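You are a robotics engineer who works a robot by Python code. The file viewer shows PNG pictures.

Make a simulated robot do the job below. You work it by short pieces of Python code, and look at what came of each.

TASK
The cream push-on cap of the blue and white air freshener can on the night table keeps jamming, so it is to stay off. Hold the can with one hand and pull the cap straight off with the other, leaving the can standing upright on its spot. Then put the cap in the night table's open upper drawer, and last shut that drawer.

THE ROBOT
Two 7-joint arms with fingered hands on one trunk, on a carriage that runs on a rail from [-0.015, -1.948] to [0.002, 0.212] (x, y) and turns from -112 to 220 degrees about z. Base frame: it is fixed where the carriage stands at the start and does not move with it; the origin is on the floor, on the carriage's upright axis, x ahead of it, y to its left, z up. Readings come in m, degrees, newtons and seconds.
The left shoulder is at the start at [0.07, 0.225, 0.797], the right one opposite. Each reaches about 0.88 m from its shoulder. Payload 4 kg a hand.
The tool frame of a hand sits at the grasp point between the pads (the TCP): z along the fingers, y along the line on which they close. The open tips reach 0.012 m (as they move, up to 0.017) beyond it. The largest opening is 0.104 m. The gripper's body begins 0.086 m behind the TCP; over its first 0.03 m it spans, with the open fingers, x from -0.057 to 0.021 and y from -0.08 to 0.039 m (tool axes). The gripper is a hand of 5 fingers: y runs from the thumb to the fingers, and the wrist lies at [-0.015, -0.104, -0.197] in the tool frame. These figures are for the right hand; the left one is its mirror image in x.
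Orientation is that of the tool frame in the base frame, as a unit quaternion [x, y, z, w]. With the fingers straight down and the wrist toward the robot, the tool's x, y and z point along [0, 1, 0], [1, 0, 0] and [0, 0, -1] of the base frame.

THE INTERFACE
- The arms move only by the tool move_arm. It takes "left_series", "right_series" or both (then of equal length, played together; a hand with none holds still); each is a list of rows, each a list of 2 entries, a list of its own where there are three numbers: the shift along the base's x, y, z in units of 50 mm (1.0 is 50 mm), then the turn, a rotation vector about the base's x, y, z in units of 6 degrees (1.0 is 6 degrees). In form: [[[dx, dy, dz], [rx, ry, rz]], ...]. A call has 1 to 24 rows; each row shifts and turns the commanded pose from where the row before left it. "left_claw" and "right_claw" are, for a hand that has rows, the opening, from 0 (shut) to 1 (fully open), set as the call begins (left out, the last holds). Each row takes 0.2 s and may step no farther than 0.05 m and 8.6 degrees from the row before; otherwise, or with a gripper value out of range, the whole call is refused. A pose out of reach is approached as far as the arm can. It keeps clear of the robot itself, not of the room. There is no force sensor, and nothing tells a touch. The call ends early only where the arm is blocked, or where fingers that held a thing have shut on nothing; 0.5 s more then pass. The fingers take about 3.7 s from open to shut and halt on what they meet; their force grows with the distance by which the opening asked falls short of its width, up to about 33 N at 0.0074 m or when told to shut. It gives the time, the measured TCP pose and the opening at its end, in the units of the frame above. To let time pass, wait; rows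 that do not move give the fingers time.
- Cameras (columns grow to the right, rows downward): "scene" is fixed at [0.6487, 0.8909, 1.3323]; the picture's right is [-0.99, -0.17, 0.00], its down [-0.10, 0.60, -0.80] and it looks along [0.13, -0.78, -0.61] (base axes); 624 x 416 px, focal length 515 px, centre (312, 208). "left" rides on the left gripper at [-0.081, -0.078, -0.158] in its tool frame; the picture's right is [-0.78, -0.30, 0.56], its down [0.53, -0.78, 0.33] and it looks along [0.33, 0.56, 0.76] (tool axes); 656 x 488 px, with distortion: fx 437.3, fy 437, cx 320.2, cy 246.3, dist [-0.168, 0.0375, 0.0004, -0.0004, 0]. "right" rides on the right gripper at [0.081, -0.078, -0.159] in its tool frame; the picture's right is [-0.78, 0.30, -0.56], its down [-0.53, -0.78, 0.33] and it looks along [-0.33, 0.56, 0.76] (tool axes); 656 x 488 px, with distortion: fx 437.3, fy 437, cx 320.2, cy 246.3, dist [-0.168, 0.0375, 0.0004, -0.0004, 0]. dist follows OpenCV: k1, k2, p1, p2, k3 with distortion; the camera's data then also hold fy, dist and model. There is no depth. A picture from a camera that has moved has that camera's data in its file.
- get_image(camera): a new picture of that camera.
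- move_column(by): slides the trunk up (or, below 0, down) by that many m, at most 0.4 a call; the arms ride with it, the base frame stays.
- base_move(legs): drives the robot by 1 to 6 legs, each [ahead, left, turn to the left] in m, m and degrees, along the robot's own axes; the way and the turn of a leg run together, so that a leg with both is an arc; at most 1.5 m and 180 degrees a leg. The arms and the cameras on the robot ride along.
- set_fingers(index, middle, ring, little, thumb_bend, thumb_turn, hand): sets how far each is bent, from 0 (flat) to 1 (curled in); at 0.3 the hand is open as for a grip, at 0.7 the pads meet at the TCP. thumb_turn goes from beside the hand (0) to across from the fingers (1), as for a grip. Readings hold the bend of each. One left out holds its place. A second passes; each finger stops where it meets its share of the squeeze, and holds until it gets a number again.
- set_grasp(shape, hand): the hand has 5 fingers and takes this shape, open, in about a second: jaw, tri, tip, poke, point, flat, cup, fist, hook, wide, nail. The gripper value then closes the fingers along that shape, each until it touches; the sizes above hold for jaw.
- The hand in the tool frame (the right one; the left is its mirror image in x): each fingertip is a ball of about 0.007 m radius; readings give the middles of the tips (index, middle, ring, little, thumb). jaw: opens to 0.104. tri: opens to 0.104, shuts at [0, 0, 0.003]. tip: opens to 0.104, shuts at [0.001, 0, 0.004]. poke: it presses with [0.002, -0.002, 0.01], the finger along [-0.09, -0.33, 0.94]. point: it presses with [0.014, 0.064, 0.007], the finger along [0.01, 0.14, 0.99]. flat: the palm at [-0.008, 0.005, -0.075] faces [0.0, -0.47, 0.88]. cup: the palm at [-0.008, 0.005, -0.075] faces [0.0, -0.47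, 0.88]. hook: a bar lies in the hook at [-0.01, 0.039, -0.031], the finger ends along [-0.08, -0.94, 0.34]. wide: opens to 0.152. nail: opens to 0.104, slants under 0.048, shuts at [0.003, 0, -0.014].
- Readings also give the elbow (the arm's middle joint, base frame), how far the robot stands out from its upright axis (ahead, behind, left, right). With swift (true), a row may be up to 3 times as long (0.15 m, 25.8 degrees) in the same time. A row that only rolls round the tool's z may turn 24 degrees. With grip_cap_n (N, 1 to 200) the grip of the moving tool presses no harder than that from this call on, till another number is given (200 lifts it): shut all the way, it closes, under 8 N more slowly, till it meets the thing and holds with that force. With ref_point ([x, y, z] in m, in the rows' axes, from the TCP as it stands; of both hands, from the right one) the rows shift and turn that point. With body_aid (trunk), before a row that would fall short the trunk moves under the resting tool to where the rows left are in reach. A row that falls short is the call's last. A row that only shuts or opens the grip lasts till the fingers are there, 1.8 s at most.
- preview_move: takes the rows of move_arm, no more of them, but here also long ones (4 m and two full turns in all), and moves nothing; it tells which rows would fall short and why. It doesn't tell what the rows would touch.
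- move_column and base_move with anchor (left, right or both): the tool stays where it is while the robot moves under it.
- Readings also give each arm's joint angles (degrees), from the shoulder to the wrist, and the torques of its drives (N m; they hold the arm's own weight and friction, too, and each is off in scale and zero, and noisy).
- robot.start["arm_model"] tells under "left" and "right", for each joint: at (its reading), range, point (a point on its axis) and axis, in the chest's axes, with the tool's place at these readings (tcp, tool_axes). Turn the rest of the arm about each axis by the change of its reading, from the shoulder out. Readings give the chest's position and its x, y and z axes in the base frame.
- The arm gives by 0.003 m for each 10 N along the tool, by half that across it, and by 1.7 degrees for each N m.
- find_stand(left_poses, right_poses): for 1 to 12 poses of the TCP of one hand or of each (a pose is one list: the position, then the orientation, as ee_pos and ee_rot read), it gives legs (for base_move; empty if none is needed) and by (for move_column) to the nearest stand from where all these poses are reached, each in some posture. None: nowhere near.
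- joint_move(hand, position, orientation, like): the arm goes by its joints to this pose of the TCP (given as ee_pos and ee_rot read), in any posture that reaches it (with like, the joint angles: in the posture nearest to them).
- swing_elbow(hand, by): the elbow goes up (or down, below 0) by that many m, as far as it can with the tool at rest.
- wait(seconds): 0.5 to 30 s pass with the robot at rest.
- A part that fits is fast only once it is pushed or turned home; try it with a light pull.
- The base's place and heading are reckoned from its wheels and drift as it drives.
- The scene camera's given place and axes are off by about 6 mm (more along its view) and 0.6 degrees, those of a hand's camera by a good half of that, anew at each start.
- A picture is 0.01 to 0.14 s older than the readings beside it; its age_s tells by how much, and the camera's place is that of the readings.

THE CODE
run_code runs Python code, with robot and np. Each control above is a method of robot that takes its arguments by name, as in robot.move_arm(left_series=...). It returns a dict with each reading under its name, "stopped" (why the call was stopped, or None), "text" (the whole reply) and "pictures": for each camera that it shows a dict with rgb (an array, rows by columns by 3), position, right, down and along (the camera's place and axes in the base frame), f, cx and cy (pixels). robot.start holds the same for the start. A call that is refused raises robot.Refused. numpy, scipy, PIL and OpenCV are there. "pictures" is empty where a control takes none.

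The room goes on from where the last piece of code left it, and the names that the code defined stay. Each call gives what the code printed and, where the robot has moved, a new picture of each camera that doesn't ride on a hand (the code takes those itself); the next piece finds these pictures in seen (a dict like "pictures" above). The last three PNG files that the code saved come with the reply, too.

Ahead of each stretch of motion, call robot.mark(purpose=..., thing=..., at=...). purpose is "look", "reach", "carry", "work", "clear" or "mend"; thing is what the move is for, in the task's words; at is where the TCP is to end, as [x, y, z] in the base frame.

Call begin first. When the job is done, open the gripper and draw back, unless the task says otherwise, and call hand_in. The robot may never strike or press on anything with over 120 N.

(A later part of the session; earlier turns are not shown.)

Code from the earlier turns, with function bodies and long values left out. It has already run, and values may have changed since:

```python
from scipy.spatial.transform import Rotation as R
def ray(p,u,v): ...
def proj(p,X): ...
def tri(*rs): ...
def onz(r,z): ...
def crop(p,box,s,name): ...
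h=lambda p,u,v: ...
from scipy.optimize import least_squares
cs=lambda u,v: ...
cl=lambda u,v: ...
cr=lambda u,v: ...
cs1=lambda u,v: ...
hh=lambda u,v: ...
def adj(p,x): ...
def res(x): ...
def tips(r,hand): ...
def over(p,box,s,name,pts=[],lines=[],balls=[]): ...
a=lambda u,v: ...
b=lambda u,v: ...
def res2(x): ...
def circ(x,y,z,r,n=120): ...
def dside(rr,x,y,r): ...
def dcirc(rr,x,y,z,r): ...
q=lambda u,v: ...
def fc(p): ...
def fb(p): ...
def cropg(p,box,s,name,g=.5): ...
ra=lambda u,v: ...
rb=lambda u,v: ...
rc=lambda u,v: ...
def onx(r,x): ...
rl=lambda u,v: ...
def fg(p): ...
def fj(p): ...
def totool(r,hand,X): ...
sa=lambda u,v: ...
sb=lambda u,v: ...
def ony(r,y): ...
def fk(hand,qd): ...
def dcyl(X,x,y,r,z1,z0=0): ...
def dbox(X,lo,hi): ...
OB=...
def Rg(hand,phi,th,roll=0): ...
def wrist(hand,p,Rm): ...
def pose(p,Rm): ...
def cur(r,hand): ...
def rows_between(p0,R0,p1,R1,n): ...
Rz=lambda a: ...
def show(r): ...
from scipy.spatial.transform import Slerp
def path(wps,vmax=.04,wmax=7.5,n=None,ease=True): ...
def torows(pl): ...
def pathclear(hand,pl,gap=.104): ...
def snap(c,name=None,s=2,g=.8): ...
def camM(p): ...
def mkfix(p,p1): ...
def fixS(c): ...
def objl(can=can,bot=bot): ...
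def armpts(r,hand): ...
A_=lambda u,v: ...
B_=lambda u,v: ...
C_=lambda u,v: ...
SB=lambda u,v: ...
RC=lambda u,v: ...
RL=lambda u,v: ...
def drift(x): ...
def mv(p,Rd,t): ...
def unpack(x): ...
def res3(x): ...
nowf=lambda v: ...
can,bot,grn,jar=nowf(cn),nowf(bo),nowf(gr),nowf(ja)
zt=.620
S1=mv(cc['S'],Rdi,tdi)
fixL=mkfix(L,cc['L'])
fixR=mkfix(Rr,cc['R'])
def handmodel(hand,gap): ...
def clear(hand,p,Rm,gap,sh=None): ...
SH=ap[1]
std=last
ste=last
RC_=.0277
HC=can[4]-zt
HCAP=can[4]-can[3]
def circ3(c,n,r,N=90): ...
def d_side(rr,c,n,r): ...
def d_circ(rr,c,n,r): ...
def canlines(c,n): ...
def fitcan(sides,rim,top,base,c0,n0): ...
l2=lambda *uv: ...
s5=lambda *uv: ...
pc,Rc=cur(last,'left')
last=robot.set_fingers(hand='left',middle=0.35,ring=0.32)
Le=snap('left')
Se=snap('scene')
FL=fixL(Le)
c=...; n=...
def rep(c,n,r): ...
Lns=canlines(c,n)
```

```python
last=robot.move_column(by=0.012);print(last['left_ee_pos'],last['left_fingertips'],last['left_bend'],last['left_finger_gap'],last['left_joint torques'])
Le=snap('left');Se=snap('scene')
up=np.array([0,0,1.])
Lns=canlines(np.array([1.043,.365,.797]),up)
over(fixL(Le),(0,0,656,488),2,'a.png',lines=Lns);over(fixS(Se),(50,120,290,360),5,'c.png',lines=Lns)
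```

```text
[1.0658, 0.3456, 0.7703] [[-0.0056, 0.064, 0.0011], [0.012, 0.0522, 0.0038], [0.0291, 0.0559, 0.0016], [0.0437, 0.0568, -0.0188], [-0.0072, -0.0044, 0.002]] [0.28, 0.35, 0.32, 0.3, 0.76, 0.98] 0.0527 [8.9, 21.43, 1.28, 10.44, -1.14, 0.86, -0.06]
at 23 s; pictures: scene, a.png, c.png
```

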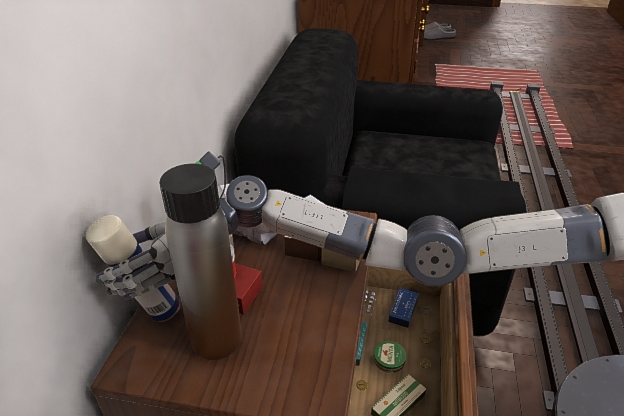

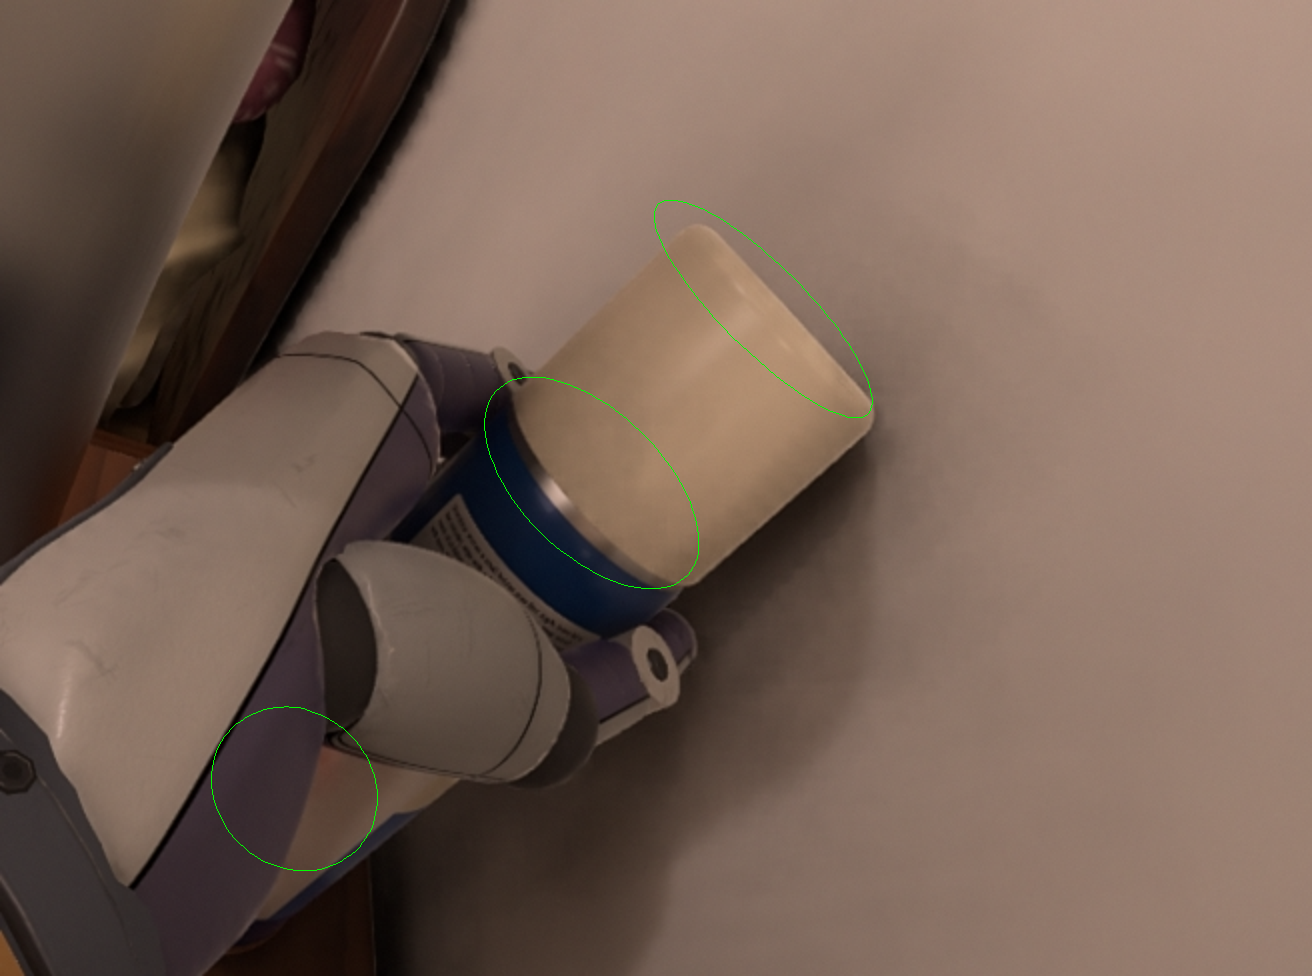

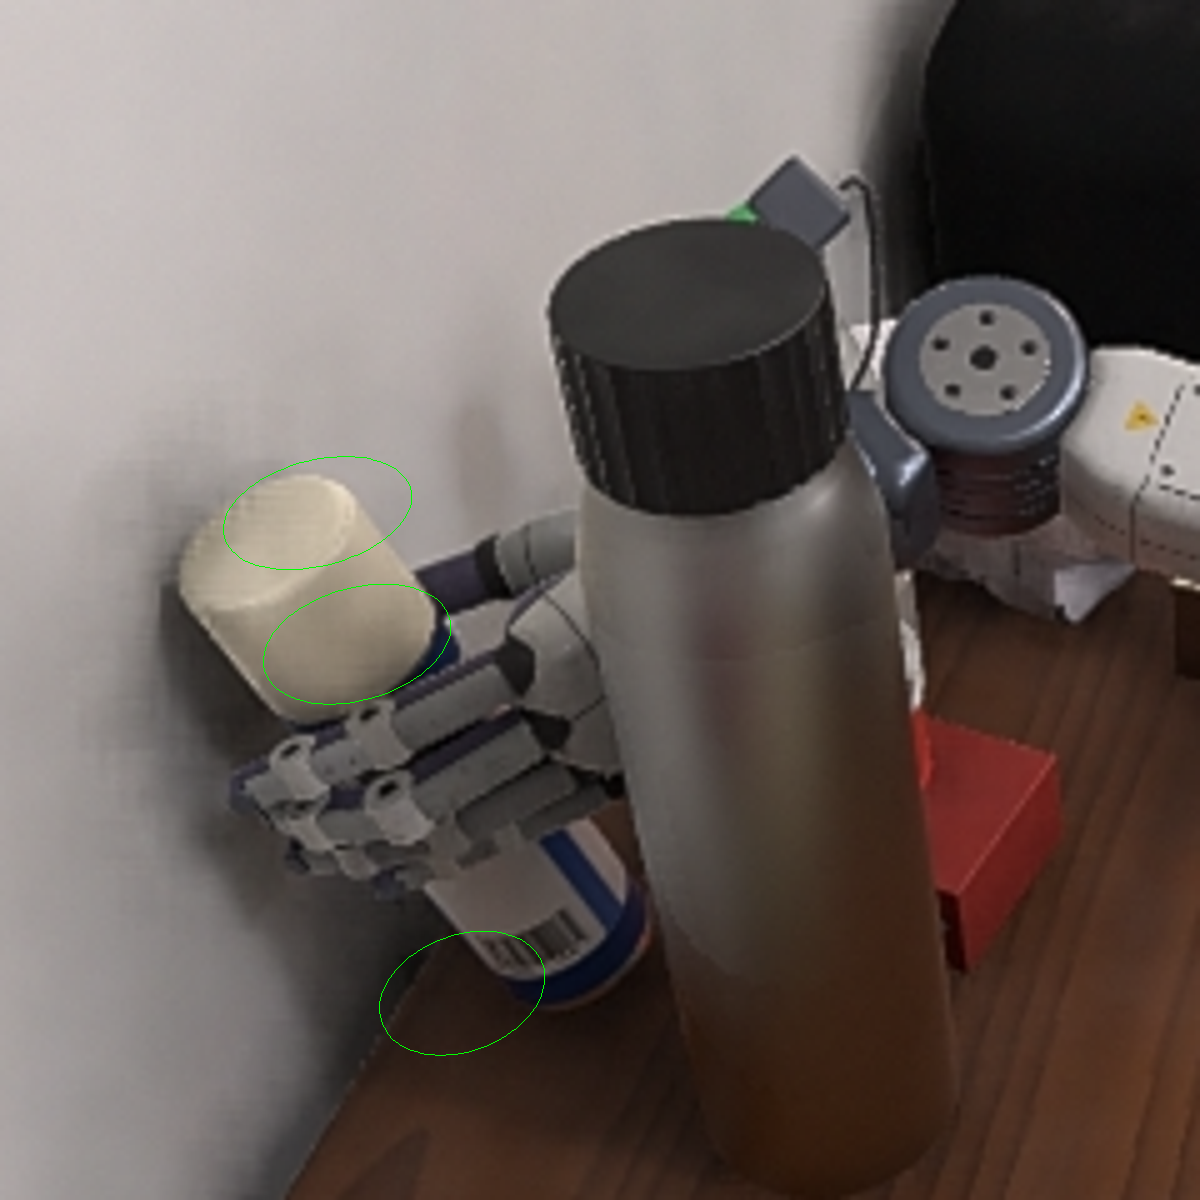

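```python
pc,Rc=cur(ste,'left');CT=np.array([-0.0208,0.0222,-0.023]);NT=np.array([-0.9888,0.1491,-0.0044]);NT/=np.linalg.norm(NT)
HD=-69.3;CH=np.array([.003,.195,0])
c2b=lambda v:CH+Rz(HD)@np.array(v)
robot.mark(purpose='carry',thing='air freshener can',at=[float(v) for v in c2b([.6,.12,.9])])
last=robot.move_column(by=0.17);show(last);print(last['left_fingertips'])
Lf=snap('left');pc,Rc=cur(last,'left');over(fixL(Lf),(0,0,656,488),2,'a.png',lines=canlines(pc+Rc@CT,Rc@NT))
def align(a_,b_):
    v=np.cross(a_,b_);s=np.linalg.norm(v);return R.from_rotvec(v/max(s,1e-9)*np.arctan2(s,a_@b_)).as_matrix()
def canclear(p,Rm,CT,NT,top=HCAP):
    X=np.concatenate([circ3(p+Rm@(CT+NT*t),Rm@NT,RC_,16) for t in np.linspace(-(HC-HCAP),top,12)])
    return {k:round(float(f(X).min()),3) for k,f in OB.items()}
def upr(phi):
    Rm=Rg('left',phi,14);return align(Rm@NT,up)@Rm
for sx,sy,phc in[(.6,.12,-30),(.62,.1,-20),(.62,.15,-35),(.64,.05,-10),(.58,.2,-50)]:
    Rs=upr(phc+HD);cs_=c2b([sx,sy,.92]);ps=cs_-Rs@CT
    wps=[(pc,Rc),(np.array([1.045,.30,.995]),Rg('left',3,12)),(np.array([.95,.12,1.01]),upr(-15)),(np.array([.68,-.17,.96]),upr(-55)),(ps,Rs)]
    pl=path(wps,n=24,ease=False)
    print(sx,sy,phc,ps,np.linalg.norm(wrist('left',ps,Rs)-np.r_[SH[:2],1.018]),robot.preview_move(left_series=torows(pl))['text'][:250])
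print(pathclear('left',pl,(.056,-.0)));print({k:min(canclear(*a_,CT,NT)[k] for a_ in pl) for k in OB})
```

```text
stopped None
time 26.1
left_ee_pos [1.0663, 0.3445, 0.9391]
left_ee_rot [-0.043, 0.787, 0.03, 0.615]
left_finger_gap 0.0527
left_joint angles [37.3, 67.6, 27.6, 30.7, -44.7, -53.2, 148.9]
left_elbow [0.5665, 0.2404, 0.9318]
right_ee_pos [0.1544, -0.347, 1.1867]
right_ee_rot [0.984, 0.18, 0.0, 0.0]
right_finger_gap 0.1037
right_joint angles [126.6, 17.7, -78.3, 72.4, -93.9, 100.9, -125.6]
right_elbow [-0.1719, -0.2231, 1.2175]
robot x, y, heading [0.0028, 0.1945, -69.3]
chest position [0.0028, 0.1948, 1.0179]
[[-0.0056, 0.064, 0.0011], [0.012, 0.0522, 0.0038], [0.0291, 0.0559, 0.0016], [0.0437, 0.0568, -0.0188], [-0.0072, -0.0044, 0.002]]
0.6 0.12 -30 [ 0.3054 -0.3438  0.896 ] 0.37586197085691886 every row is in reach
left fingertips at the last pose, as now bent (base frame): [[0.365, -0.352, 0.913], [0.357, -0.354, 0.893], [0.363, -0.353, 0.877], [0.37, -0.332, 0.864], [0.299, -0.343, 0.904]]
0.62 0.1 -20 [ 0.2976 -0.3731  0.896 ] 0.4199766180125812 every row is in reach
left fingertips at the last pose, as now bent (base frame): [[0.358, -0.371, 0.913], [0.35, -0.374, 0.893], [0.357, -0.372, 0.877], [0.359, -0.351, 0.864], [0.292, -0.373, 0.904]]
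0.62 0.15 -35 [ 0.3389 -0.3499  0.896 ] 0.37947647875630147 every row is in reach
left fingertips at the last pose, as now bent (base frame): [[0.398, -0.364, 0.913], [0.389, -0.365, 0.894], [0.396, -0.364, 0.878], [0.404, -0.344, 0.864], [0.333, -0.349, 0.904]]
0.64 0.05 -10 [ 0.2622 -0.4123  0.896 ] 0.4880182681138133 every row is in reach
left fingertips at the last pose, as now bent (base frame): [[0.322, -0.399, 0.913], [0.314, -0.404, 0.894], [0.32, -0.401, 0.877], [0.319, -0.379, 0.864], [0.257, -0.413, 0.904]]
0.58 0.2 -50 [ 0.3677 -0.2881  0.896 ] 0.3425084406710474 every row is in reach
left fingertips at the last pose, as now bent (base frame): [[0.42, -0.317, 0.913], [0.412, -0.316, 0.893], [0.419, -0.317, 0.877], [0.431, -0.3, 0.864], [0.362, -0.285, 0.904]]
{'steel': (0.0159, 2), 'jar': (0.1896, 2), 'green': (0.1078, 3), 'wall': (0.011, 1), 'bunny': (0.1848, 3), 'table': (0.2736, 0), 'boxes': (0.2395, 0)}
{'steel': 0.041, 'jar': 0.107, 'green': 0.03, 'wall': 0.005, 'bunny': 0.109, 'table': 0.182, 'boxes': 0.147}
at 26 s; pictures: scene, a.png
```

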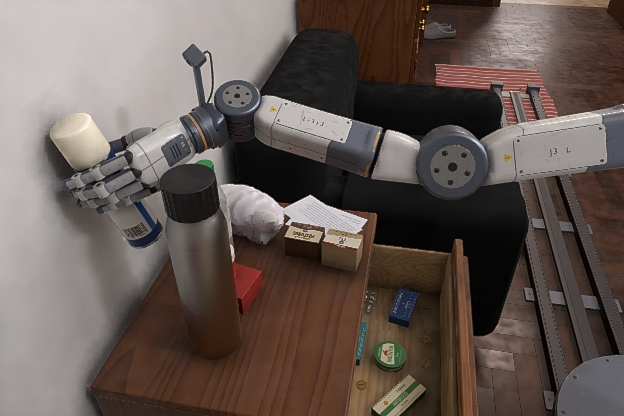

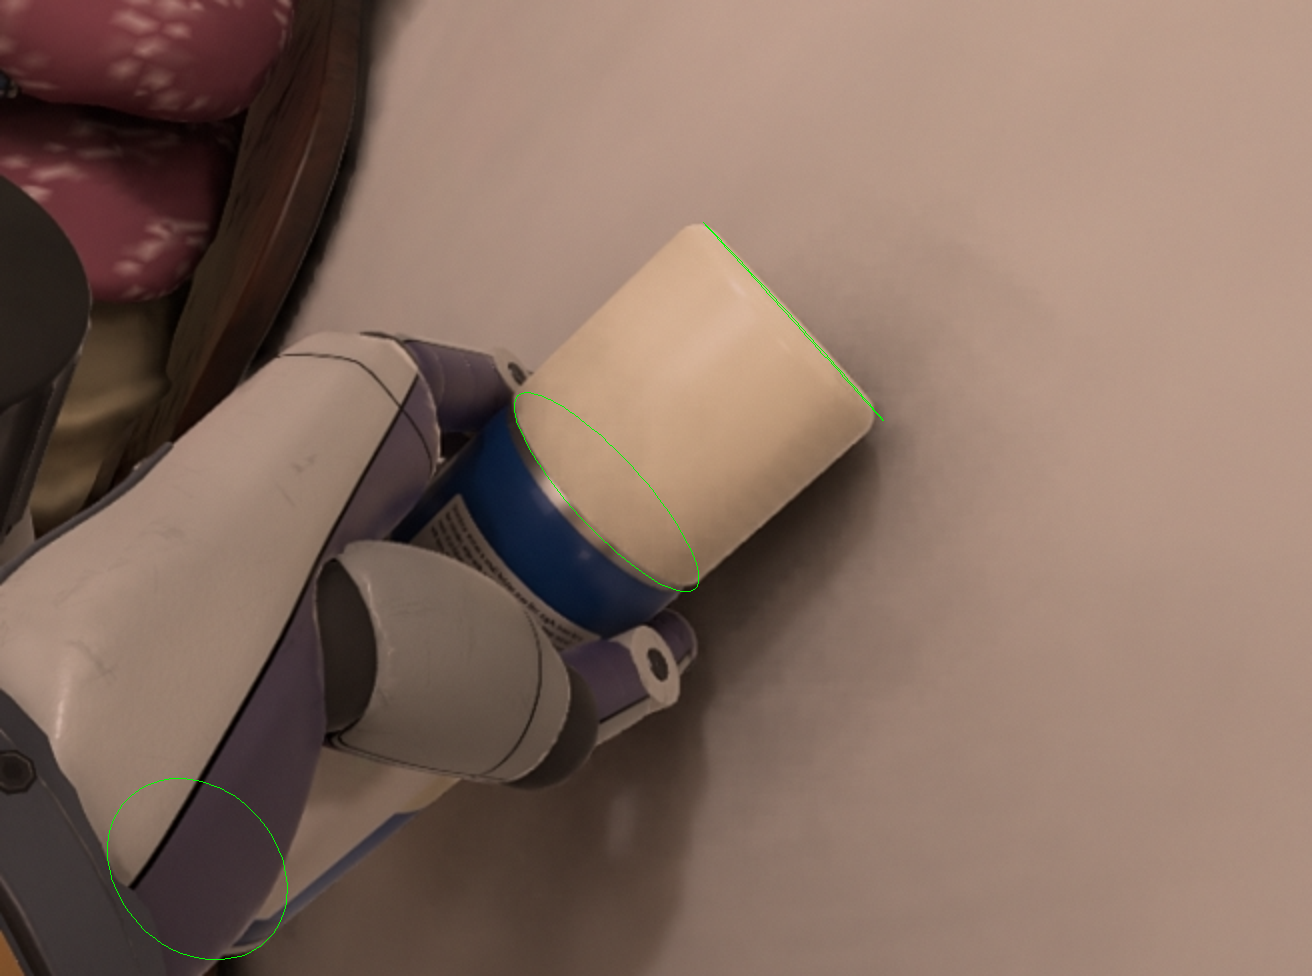

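```python
RD=np.array([[0,1,0],[1,0,0],[0,0,-1.]]).T
def hh_clear(pL,RL_,gL,pR,RR_,gR):
    A=handmodel('left',gL);B=handmodel('right',gR);XA=A[:,:3]@RL_.T+pL;XB=B[:,:3]@RR_.T+pR
    D=np.linalg.norm(XA[:,None]-XB[None],axis=2)-A[:,3,None]-B[None,:,3]
    return round(float(D[:,B[:,4]<2].min()),4),round(float(D[:,B[:,4]>=2].min()),4)
cs_=c2b([.6,.17,.91]);phs=-40+HD
Rs=upr(phs);ps=cs_-Rs@CT
Rs2=Rg('left',phs,15);piv=cs_-.013*up;ps2=piv-Rs2@(CT-.013*NT)
SHR=c2b([.07,-.225,1.018])
for yaw in range(-30,91,15):
    RR_=Rz(HD+yaw)@RD;pR=cs_+up*.031-RR_@[-.002,0,0]
    print(yaw,hh_clear(ps,Rs,(.056,0.003),pR,RR_,.08),hh_clear(ps2,Rs2,(.056,0.003),pR,RR_,.055),np.linalg.norm(wrist('right',pR+up*.08,RR_)-SHR))
```

```text
-30 (0.0218, 0.1065) (0.014, 0.0623) 0.6463244375620787
-15 (0.0262, 0.1055) (0.0189, 0.0586) 0.6238624247203985
0 (0.0216, 0.1047) (0.0227, 0.06) 0.6061352984276696
15 (0.0203, 0.1042) (0.0214, 0.0669) 0.594817814435474
30 (0.0195, 0.1038) (0.0219, 0.0623) 0.591062838106015
45 (0.0199, 0.1035) (0.0209, 0.0537) 0.5952685109273571
60 (0.0218, 0.1033) (0.019, 0.0572) 0.6069894421563032
75 (0.0228, 0.1035) (0.0159, 0.0716) 0.6250357660750693
90 (0.0215, 0.104) (0.0138, 0.0929) 0.6477113554663064
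at 26 s; pictures: none, as the robot has not moved
```

```python
last=robot.set_grasp(shape='tri',hand='right');print(last['right_fingertips'])
pc,Rc=cur(last,'left');pr,Rr_=cur(last,'right')
def pathw(wps,w,vmax=.04,wmax=7.5):
    fine=path(wps,vmax,wmax,n=600,ease=False);s=np.r_[0,np.cumsum(w)]/np.sum(w)
    return [fine[int(round(a_*600))] for a_ in s]
wpsC=[(pc,Rc),(np.array([1.045,.30,1.0]),Rg('left',3,12)),(np.array([.94,.13,1.015]),upr(-17)),(np.array([.68,-.14,.96]),upr(-60)),(ps,Rs)]
pl=pathw(wpsC,[.3,.5,.7,.9]+[1]*18+[.8,.4],.05,12)
RRg=Rz(HD+5)@RD;pRg=cs_+up*.031-RRg@[-.002,0,0]
plR=pathw([(pr,Rr_),(pRg+up*.10,RRg)],[0]*14+[.4,.8]+[1]*6+[.8,.4])
print(pathclear('left',pl,(.056,-.0)),{k:min(canclear(*a_,CT,NT)[k] for a_ in pl) for k in OB})
print([hh_clear(*a_,(.056,0),*b_,.104) for a_,b_ in zip(pl,plR)][-8:])
rows=torows(pl);print(max(np.linalg.norm(r_[0]) for r_ in rows),max(np.linalg.norm(r_[1]) for r_ in rows)*6)
pv=robot.preview_move(left_series=rows,right_series=torows(plR))['text'];print(pv)
if pv.startswith('every'):
    last=robot.move_arm(left_series=rows,right_series=torows(plR),right_claw=0.76);show(last);print(last['left_fingertips'],last['right_fingertips'])
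    Lg=snap('left');Rg_=snap('right');Sg=snap('scene');pc,Rc=cur(last,'left');Lns=canlines(pc+Rc@CT,Rc@NT)
    over(fixL(Lg),(0,0,656,488),2,'a.png',lines=Lns,pts=tips(last,'right'));over(fixR(Rg_),(0,0,656,488),2,'b.png',lines=Lns);over(fixS(Sg),(424,0,624,170),5,'c.png',lines=Lns)
```

```text
[[0.0082, 0.0582, 0.0027], [-0.0092, 0.0588, 0.0039], [-0.0252, -0.0081, -0.0504], [-0.0356, -0.0088, -0.0552], [0.0001, -0.0596, 0.0017]]
{'steel': (0.0156, 2), 'jar': (0.1903, 2), 'green': (0.1082, 3), 'wall': (0.0108, 1), 'bunny': (0.1854, 3), 'table': (0.2743, 0), 'boxes': (0.2402, 0)} {'steel': 0.041, 'jar': 0.108, 'green': 0.036, 'wall': 0.005, 'bunny': 0.111, 'table': 0.182, 'boxes': 0.148}
[(0.3397, 0.3448), (0.2904, 0.3074), (0.2443, 0.2756), (0.2006, 0.2498), (0.1614, 0.2317), (0.1307, 0.2113), (0.1155, 0.1969), (0.112, 0.192)]
0.9778975663174839 6.387905570375549
every row is in reach
left fingertips at the last pose, as now bent (base frame): [[0.406, -0.342, 0.902], [0.397, -0.342, 0.883], [0.404, -0.342, 0.867], [0.414, -0.323, 0.853], [0.343, -0.321, 0.893]]
right fingertips at the last pose, as now bent (base frame): [[0.408, -0.354, 1.038], [0.393, -0.362, 1.037], [0.349, -0.309, 1.091], [0.339, -0.313, 1.097], [0.35, -0.252, 1.039]]
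stopped None
time 32.8
left_ee_pos [0.3481, -0.3205, 0.8868]
left_ee_rot [0.603, 0.37, -0.54, 0.456]
left_finger_gap 0.0526
left_joint angles [10.9, 20.3, -21.7, 121.3, -28.3, -39.5, 127.8]
left_elbow [0.3659, 0.1792, 0.7036]
right_ee_pos [0.3756, -0.3066, 1.0414]
right_ee_rot [0.975, 0.221, -0.001, 0.001]
right_finger_gap 0.0782
right_joint angles [116.8, -12.3, -89.1, 52.7, -98.6, 83.8, -118.7]
right_elbow [0.0051, -0.1945, 1.1668]
robot x, y, heading [0.0028, 0.1945, -69.3]
chest position [0.0009, 0.1946, 1.0174]
[[-0.0059, 0.0623, -0.0002], [0.012, 0.0522, 0.0038], [0.0291, 0.0559, 0.0016], [0.0437, 0.0568, -0.0188], [-0.0079, -0.0034, 0.0006]] [[0.0085, 0.0462, 0.0041], [-0.0096, 0.0468, 0.0039], [-0.0246, -0.0067, -0.0563], [-0.0375, -0.0076, -0.0627], [0.0003, -0.047, 0.0037]]
at 33 s; pictures: scene, a.png, b.png, c.png
```

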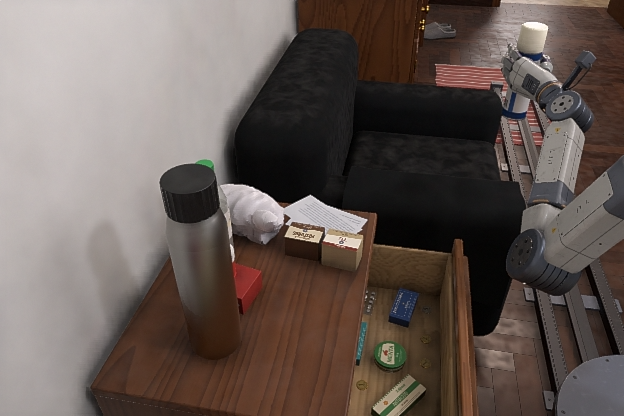

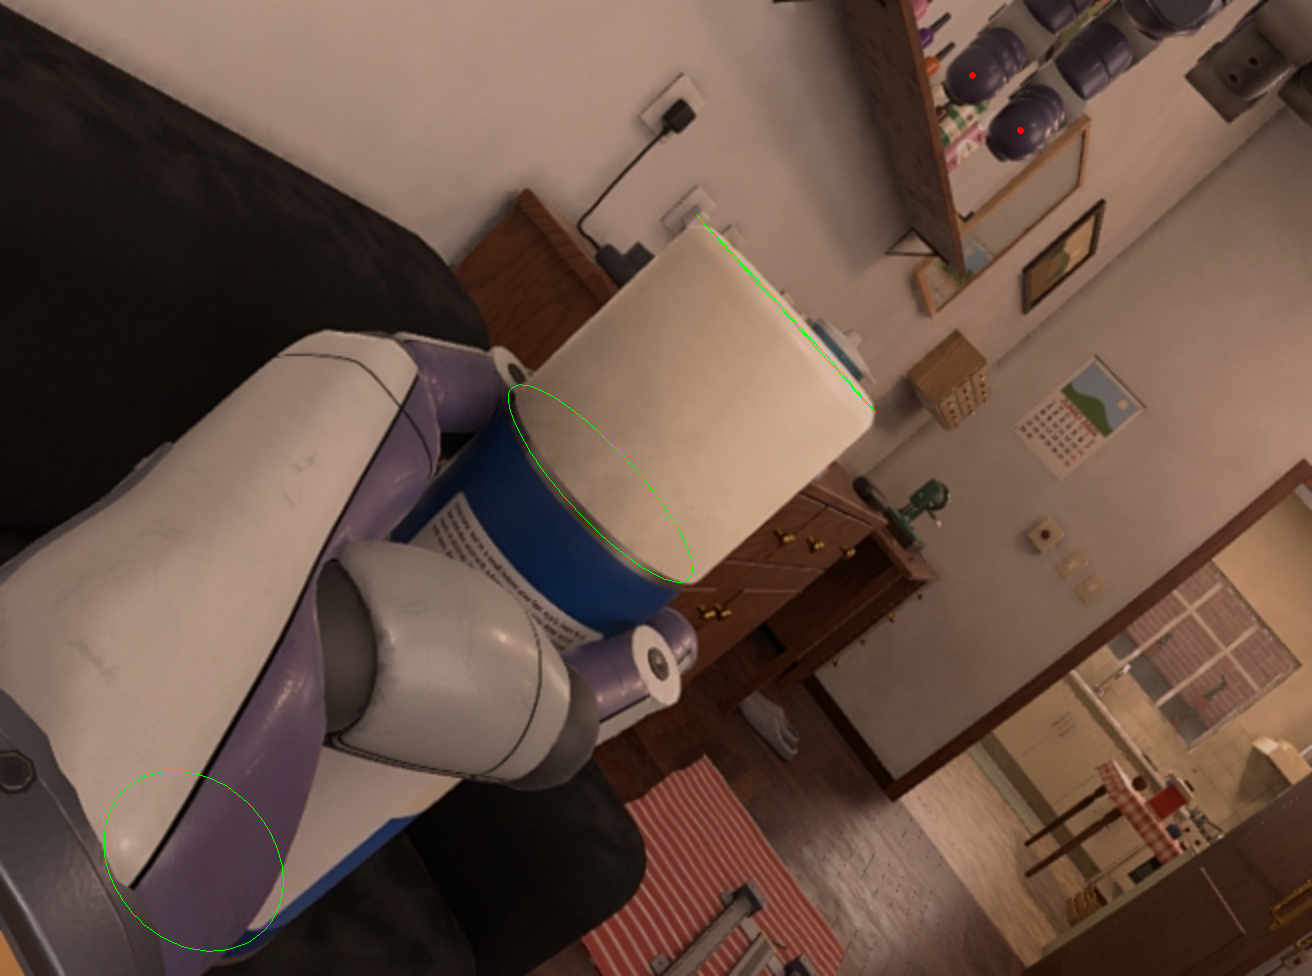

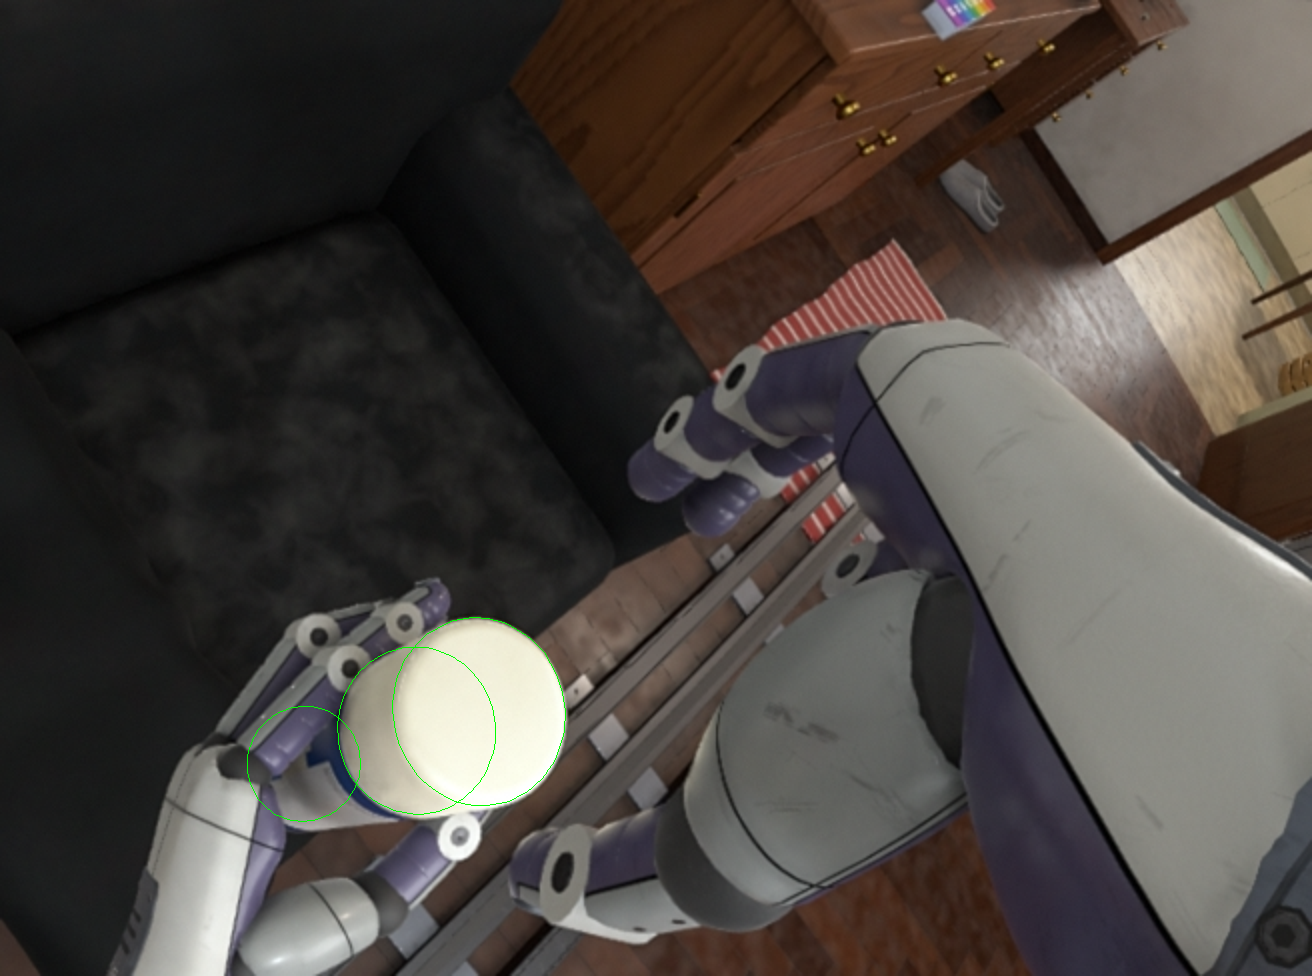

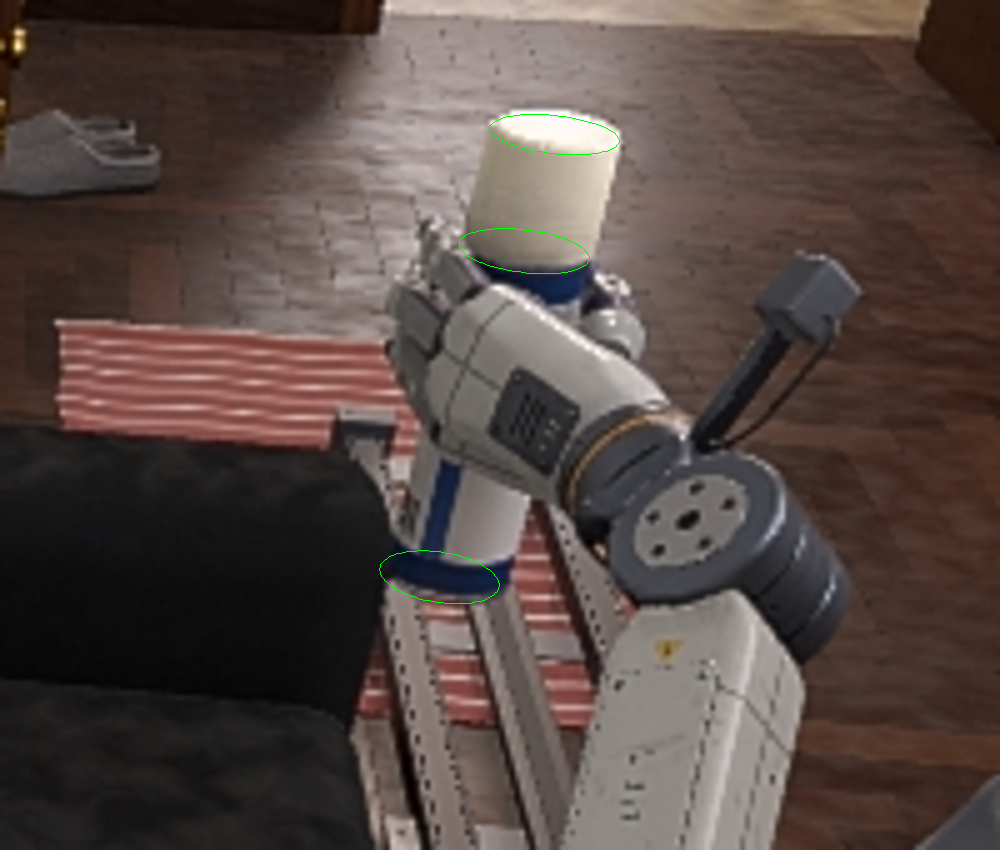

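```python
pc,Rc=cur(last,'left');cb=pc+Rc@CT;nb=Rc@NT;pr,Rr_=cur(last,'right');print(cb,nb)
pRg=cb+nb*.031+np.array([-.0005,0,0])
robot.mark(purpose='reach',thing='cream cap',at=pRg.tolist())
plR=pathw([(pr,Rr_),(pRg,RRg)],[.7,1,1,.8,.4])
pv=robot.preview_move(right_series=torows(plR))['text'];print(pv)
Z=[[0,0,0],[0,0,0]]
def look3(Lns=None):
    global Lg,Rg_,Sg
    Lg=snap('left');Rg_=snap('right');Sg=snap('scene');pc,Rc=cur(last,'left')
    if Lns is None:Lns=canlines(pc+Rc@CT,Rc@NT)
    over(fixL(Lg),(0,0,656,488),2,'a.png',lines=Lns);over(fixR(Rg_),(0,0,656,488),2,'b.png',lines=Lns);over(fixS(Sg),(424,0,624,170),5,'c.png',lines=Lns)
def sh2(r):
    print(r['stopped'],r['time'])
    for h_ in('left','right'):print(h_,r[h_+'_ee_pos'],r[h_+'_ee_rot'],r[h_+'_finger_gap'],r[h_+'_fingertips'],r[h_+'_joint torques'],r[h_+'_elbow'])
if pv.startswith('every'):
    last=robot.move_arm(right_series=torows(plR));sh2(last)
    if last['stopped'] is None and np.linalg.norm(cur(last,'right')[0]-pRg)<.003:
        last=robot.move_arm(right_series=[Z],right_claw=0.0);sh2(last);stg=last
    look3()
```

```text
[ 0.3732 -0.3046  0.9107] [-0.0001  0.0036  1.    ]
every row is in reach
right fingertips at the last pose, as now bent (base frame): [[0.4, -0.341, 0.938], [0.385, -0.35, 0.938], [0.347, -0.308, 0.998], [0.335, -0.312, 1.004], [0.352, -0.261, 0.939]]
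None 34.3
left [0.3483, -0.3208, 0.8864] [0.603, 0.37, -0.54, 0.456] 0.0526 [[-0.0059, 0.0623, -0.0002], [0.012, 0.0522, 0.0038], [0.0291, 0.0559, 0.0016], [0.0437, 0.0568, -0.0188], [-0.0079, -0.0034, 0.0006]] [14.72, 2.69, 5.43, 9.33, -0.85, 1.73, 0.03] [0.3659, 0.1792, 0.7036]
right [0.3718, -0.3044, 0.9408] [0.975, 0.221, 0.0, 0.002] 0.0782 [[0.0085, 0.0462, 0.0041], [-0.0096, 0.0468, 0.0039], [-0.0246, -0.0067, -0.0563], [-0.0375, -0.0076, -0.0627], [0.0003, -0.047, 0.0037]] [17.36, 3.26, 4.84, -3.08, -0.51, -0.39, 0.15] [-0.0076, -0.2191, 1.1256]
None 36.2
left [0.348, -0.321, 0.8866] [0.602, 0.37, -0.539, 0.459] 0.0529 [[-0.0059, 0.0623, -0.0002], [0.012, 0.0522, 0.0038], [0.0291, 0.0559, 0.0016], [0.0437, 0.0568, -0.0188], [-0.0079, -0.0034, 0.0006]] [15.03, 2.44, 5.25, 9.74, -0.83, 1.68, -0.04] [0.3689, 0.1743, 0.7071]
right [0.3726, -0.3038, 0.9415] [0.976, 0.22, -0.001, 0.001] 0.0419 [[0.0103, 0.0318, 0.0032], [-0.0081, 0.0318, 0.0045], [-0.0248, -0.0071, -0.0607], [-0.0368, -0.0068, -0.0674], [-0.0002, -0.0304, 0.0028]] [16.99, 2.22, 4.72, -2.88, -0.45, -0.42, 0.2] [-0.0053, -0.2186, 1.1307]
at 36 s; pictures: scene, a.png, b.png, c.png
```

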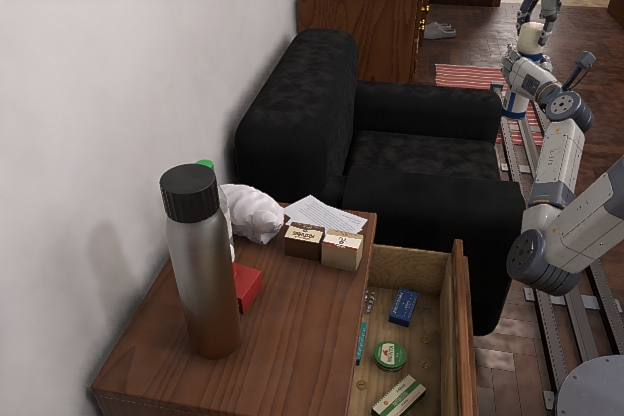

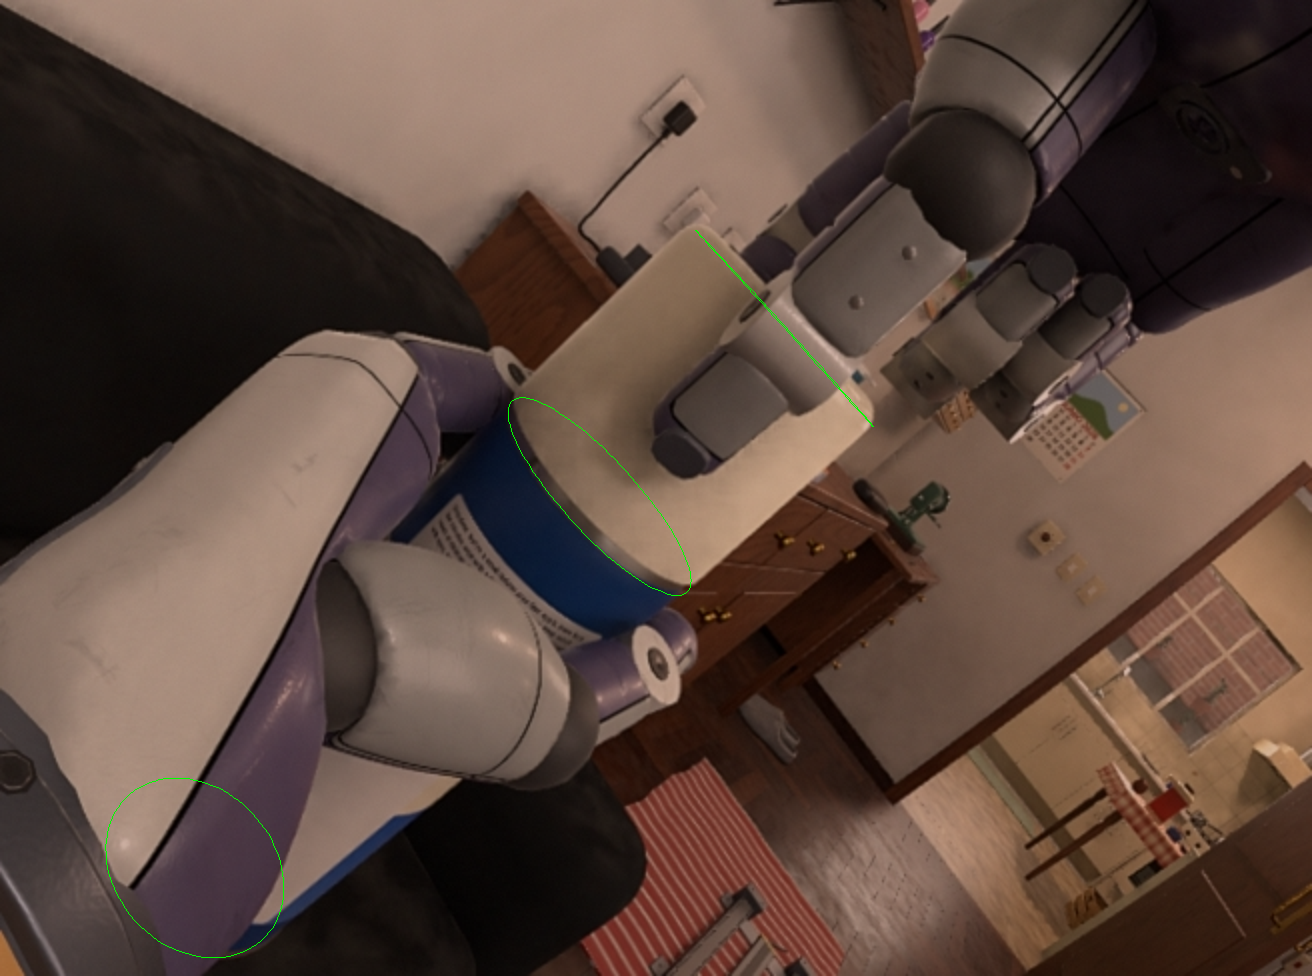

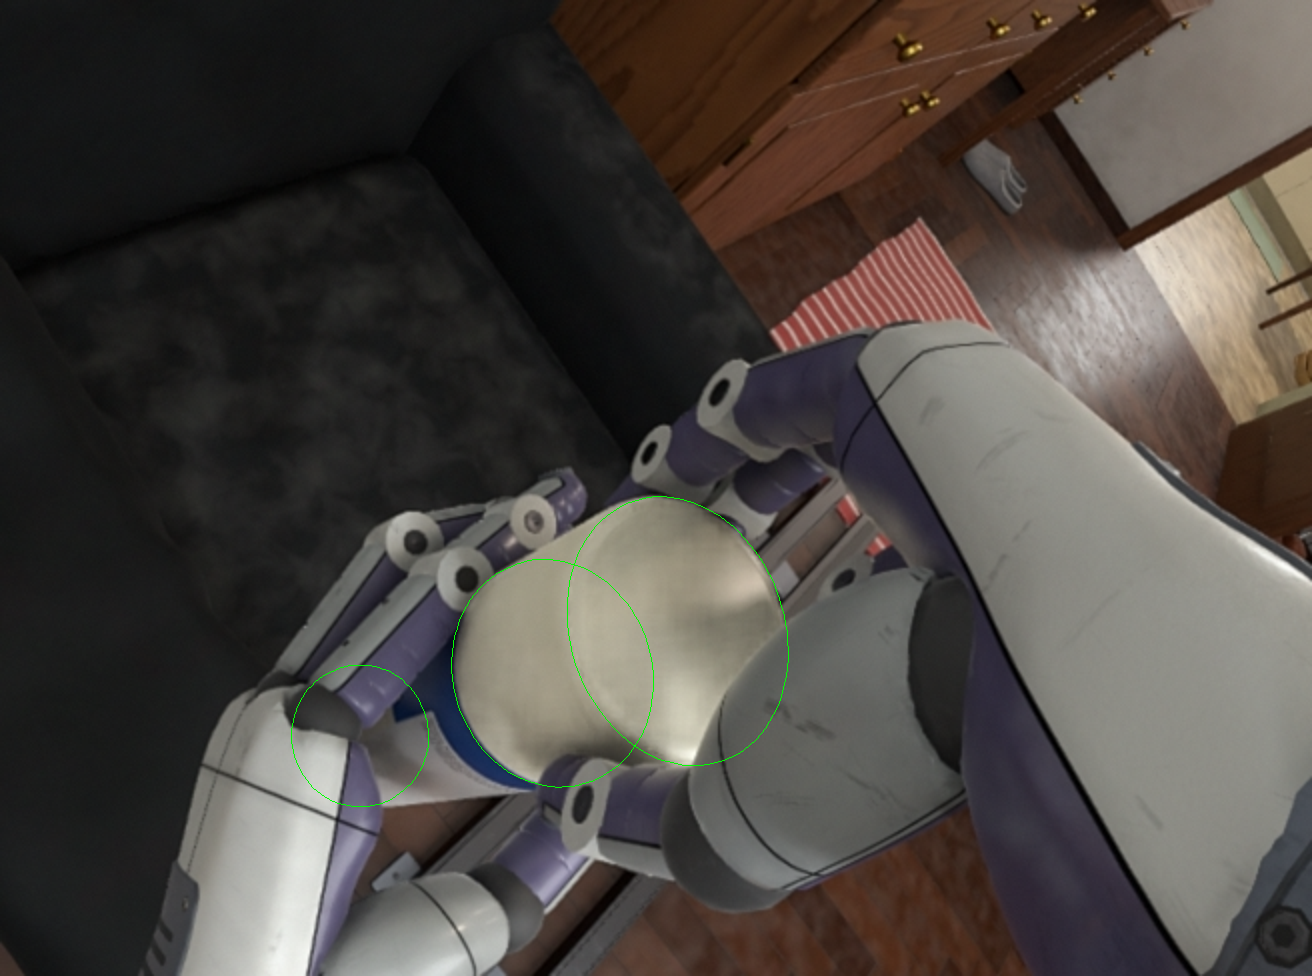

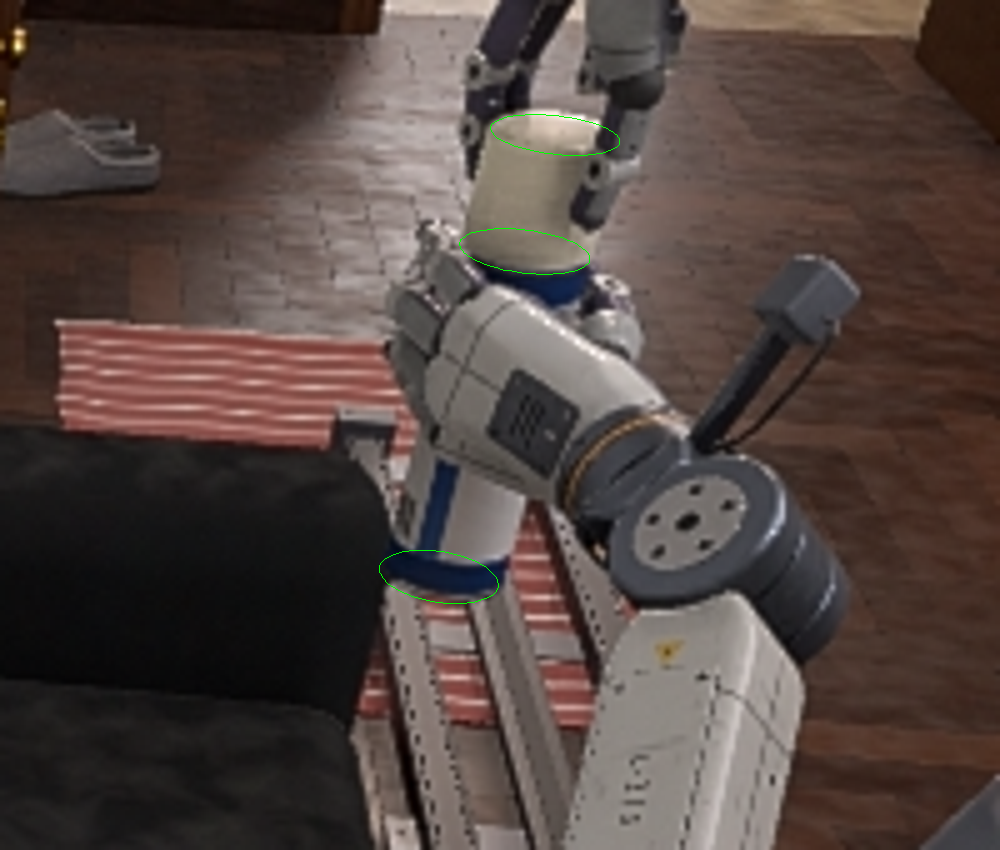

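```python
pc,Rc=cur(last,'left');pivT=CT-.0135*NT;piv=pc+Rc@pivT
nT2=np.array([-np.cos(np.radians(16)),0,-np.sin(np.radians(16))])
Rs2=Rc@align(nT2,Rc.T@up);ps2=piv-Rs2@pivT
robot.mark(purpose='mend',thing='air freshener can',at=ps2.tolist())
sl=Slerp([0,1],R.from_matrix([Rc,Rs2]));pl=[(piv-sl(t).as_matrix()@pivT,sl(t).as_matrix()) for t in np.linspace(0,1,7)]
pv=robot.preview_move(left_series=torows(pl))['text'];print(pv)
if pv.startswith('every'):
    last=robot.move_arm(left_series=torows(pl));sh2(last);look3(canlines(cb,up))
```

```text
every row is in reach
left fingertips at the last pose, as now bent (base frame): [[0.406, -0.34, 0.889], [0.396, -0.335, 0.871], [0.402, -0.33, 0.855], [0.411, -0.308, 0.848], [0.343, -0.319, 0.891]]
None 37.9
left [0.3486, -0.3166, 0.8827] [0.652, 0.463, -0.49, 0.346] 0.0527 [[-0.0055, 0.0626, -0.0001], [0.012, 0.0522, 0.0038], [0.0291, 0.0559, 0.0016], [0.0437, 0.0568, -0.0188], [-0.0093, -0.0038, 0.0012]] [16.81, 3.46, 6.08, 7.64, -0.61, 2.12, -0.11] [0.4142, 0.1367, 0.7366]
right [0.3723, -0.3041, 0.9412] [0.976, 0.22, -0.001, 0.001] 0.0418 [[0.0083, 0.033, 0.0043], [-0.0081, 0.0318, 0.0045], [-0.0249, -0.0042, -0.0666], [-0.0369, -0.0054, -0.0697], [0.0009, -0.0306, 0.0032]] [17.13, 1.75, 5.52, -1.7, -0.11, -0.77, 0.17] [-0.0053, -0.2186, 1.1307]
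at 38 s; pictures: scene, a.png, b.png, c.png
```

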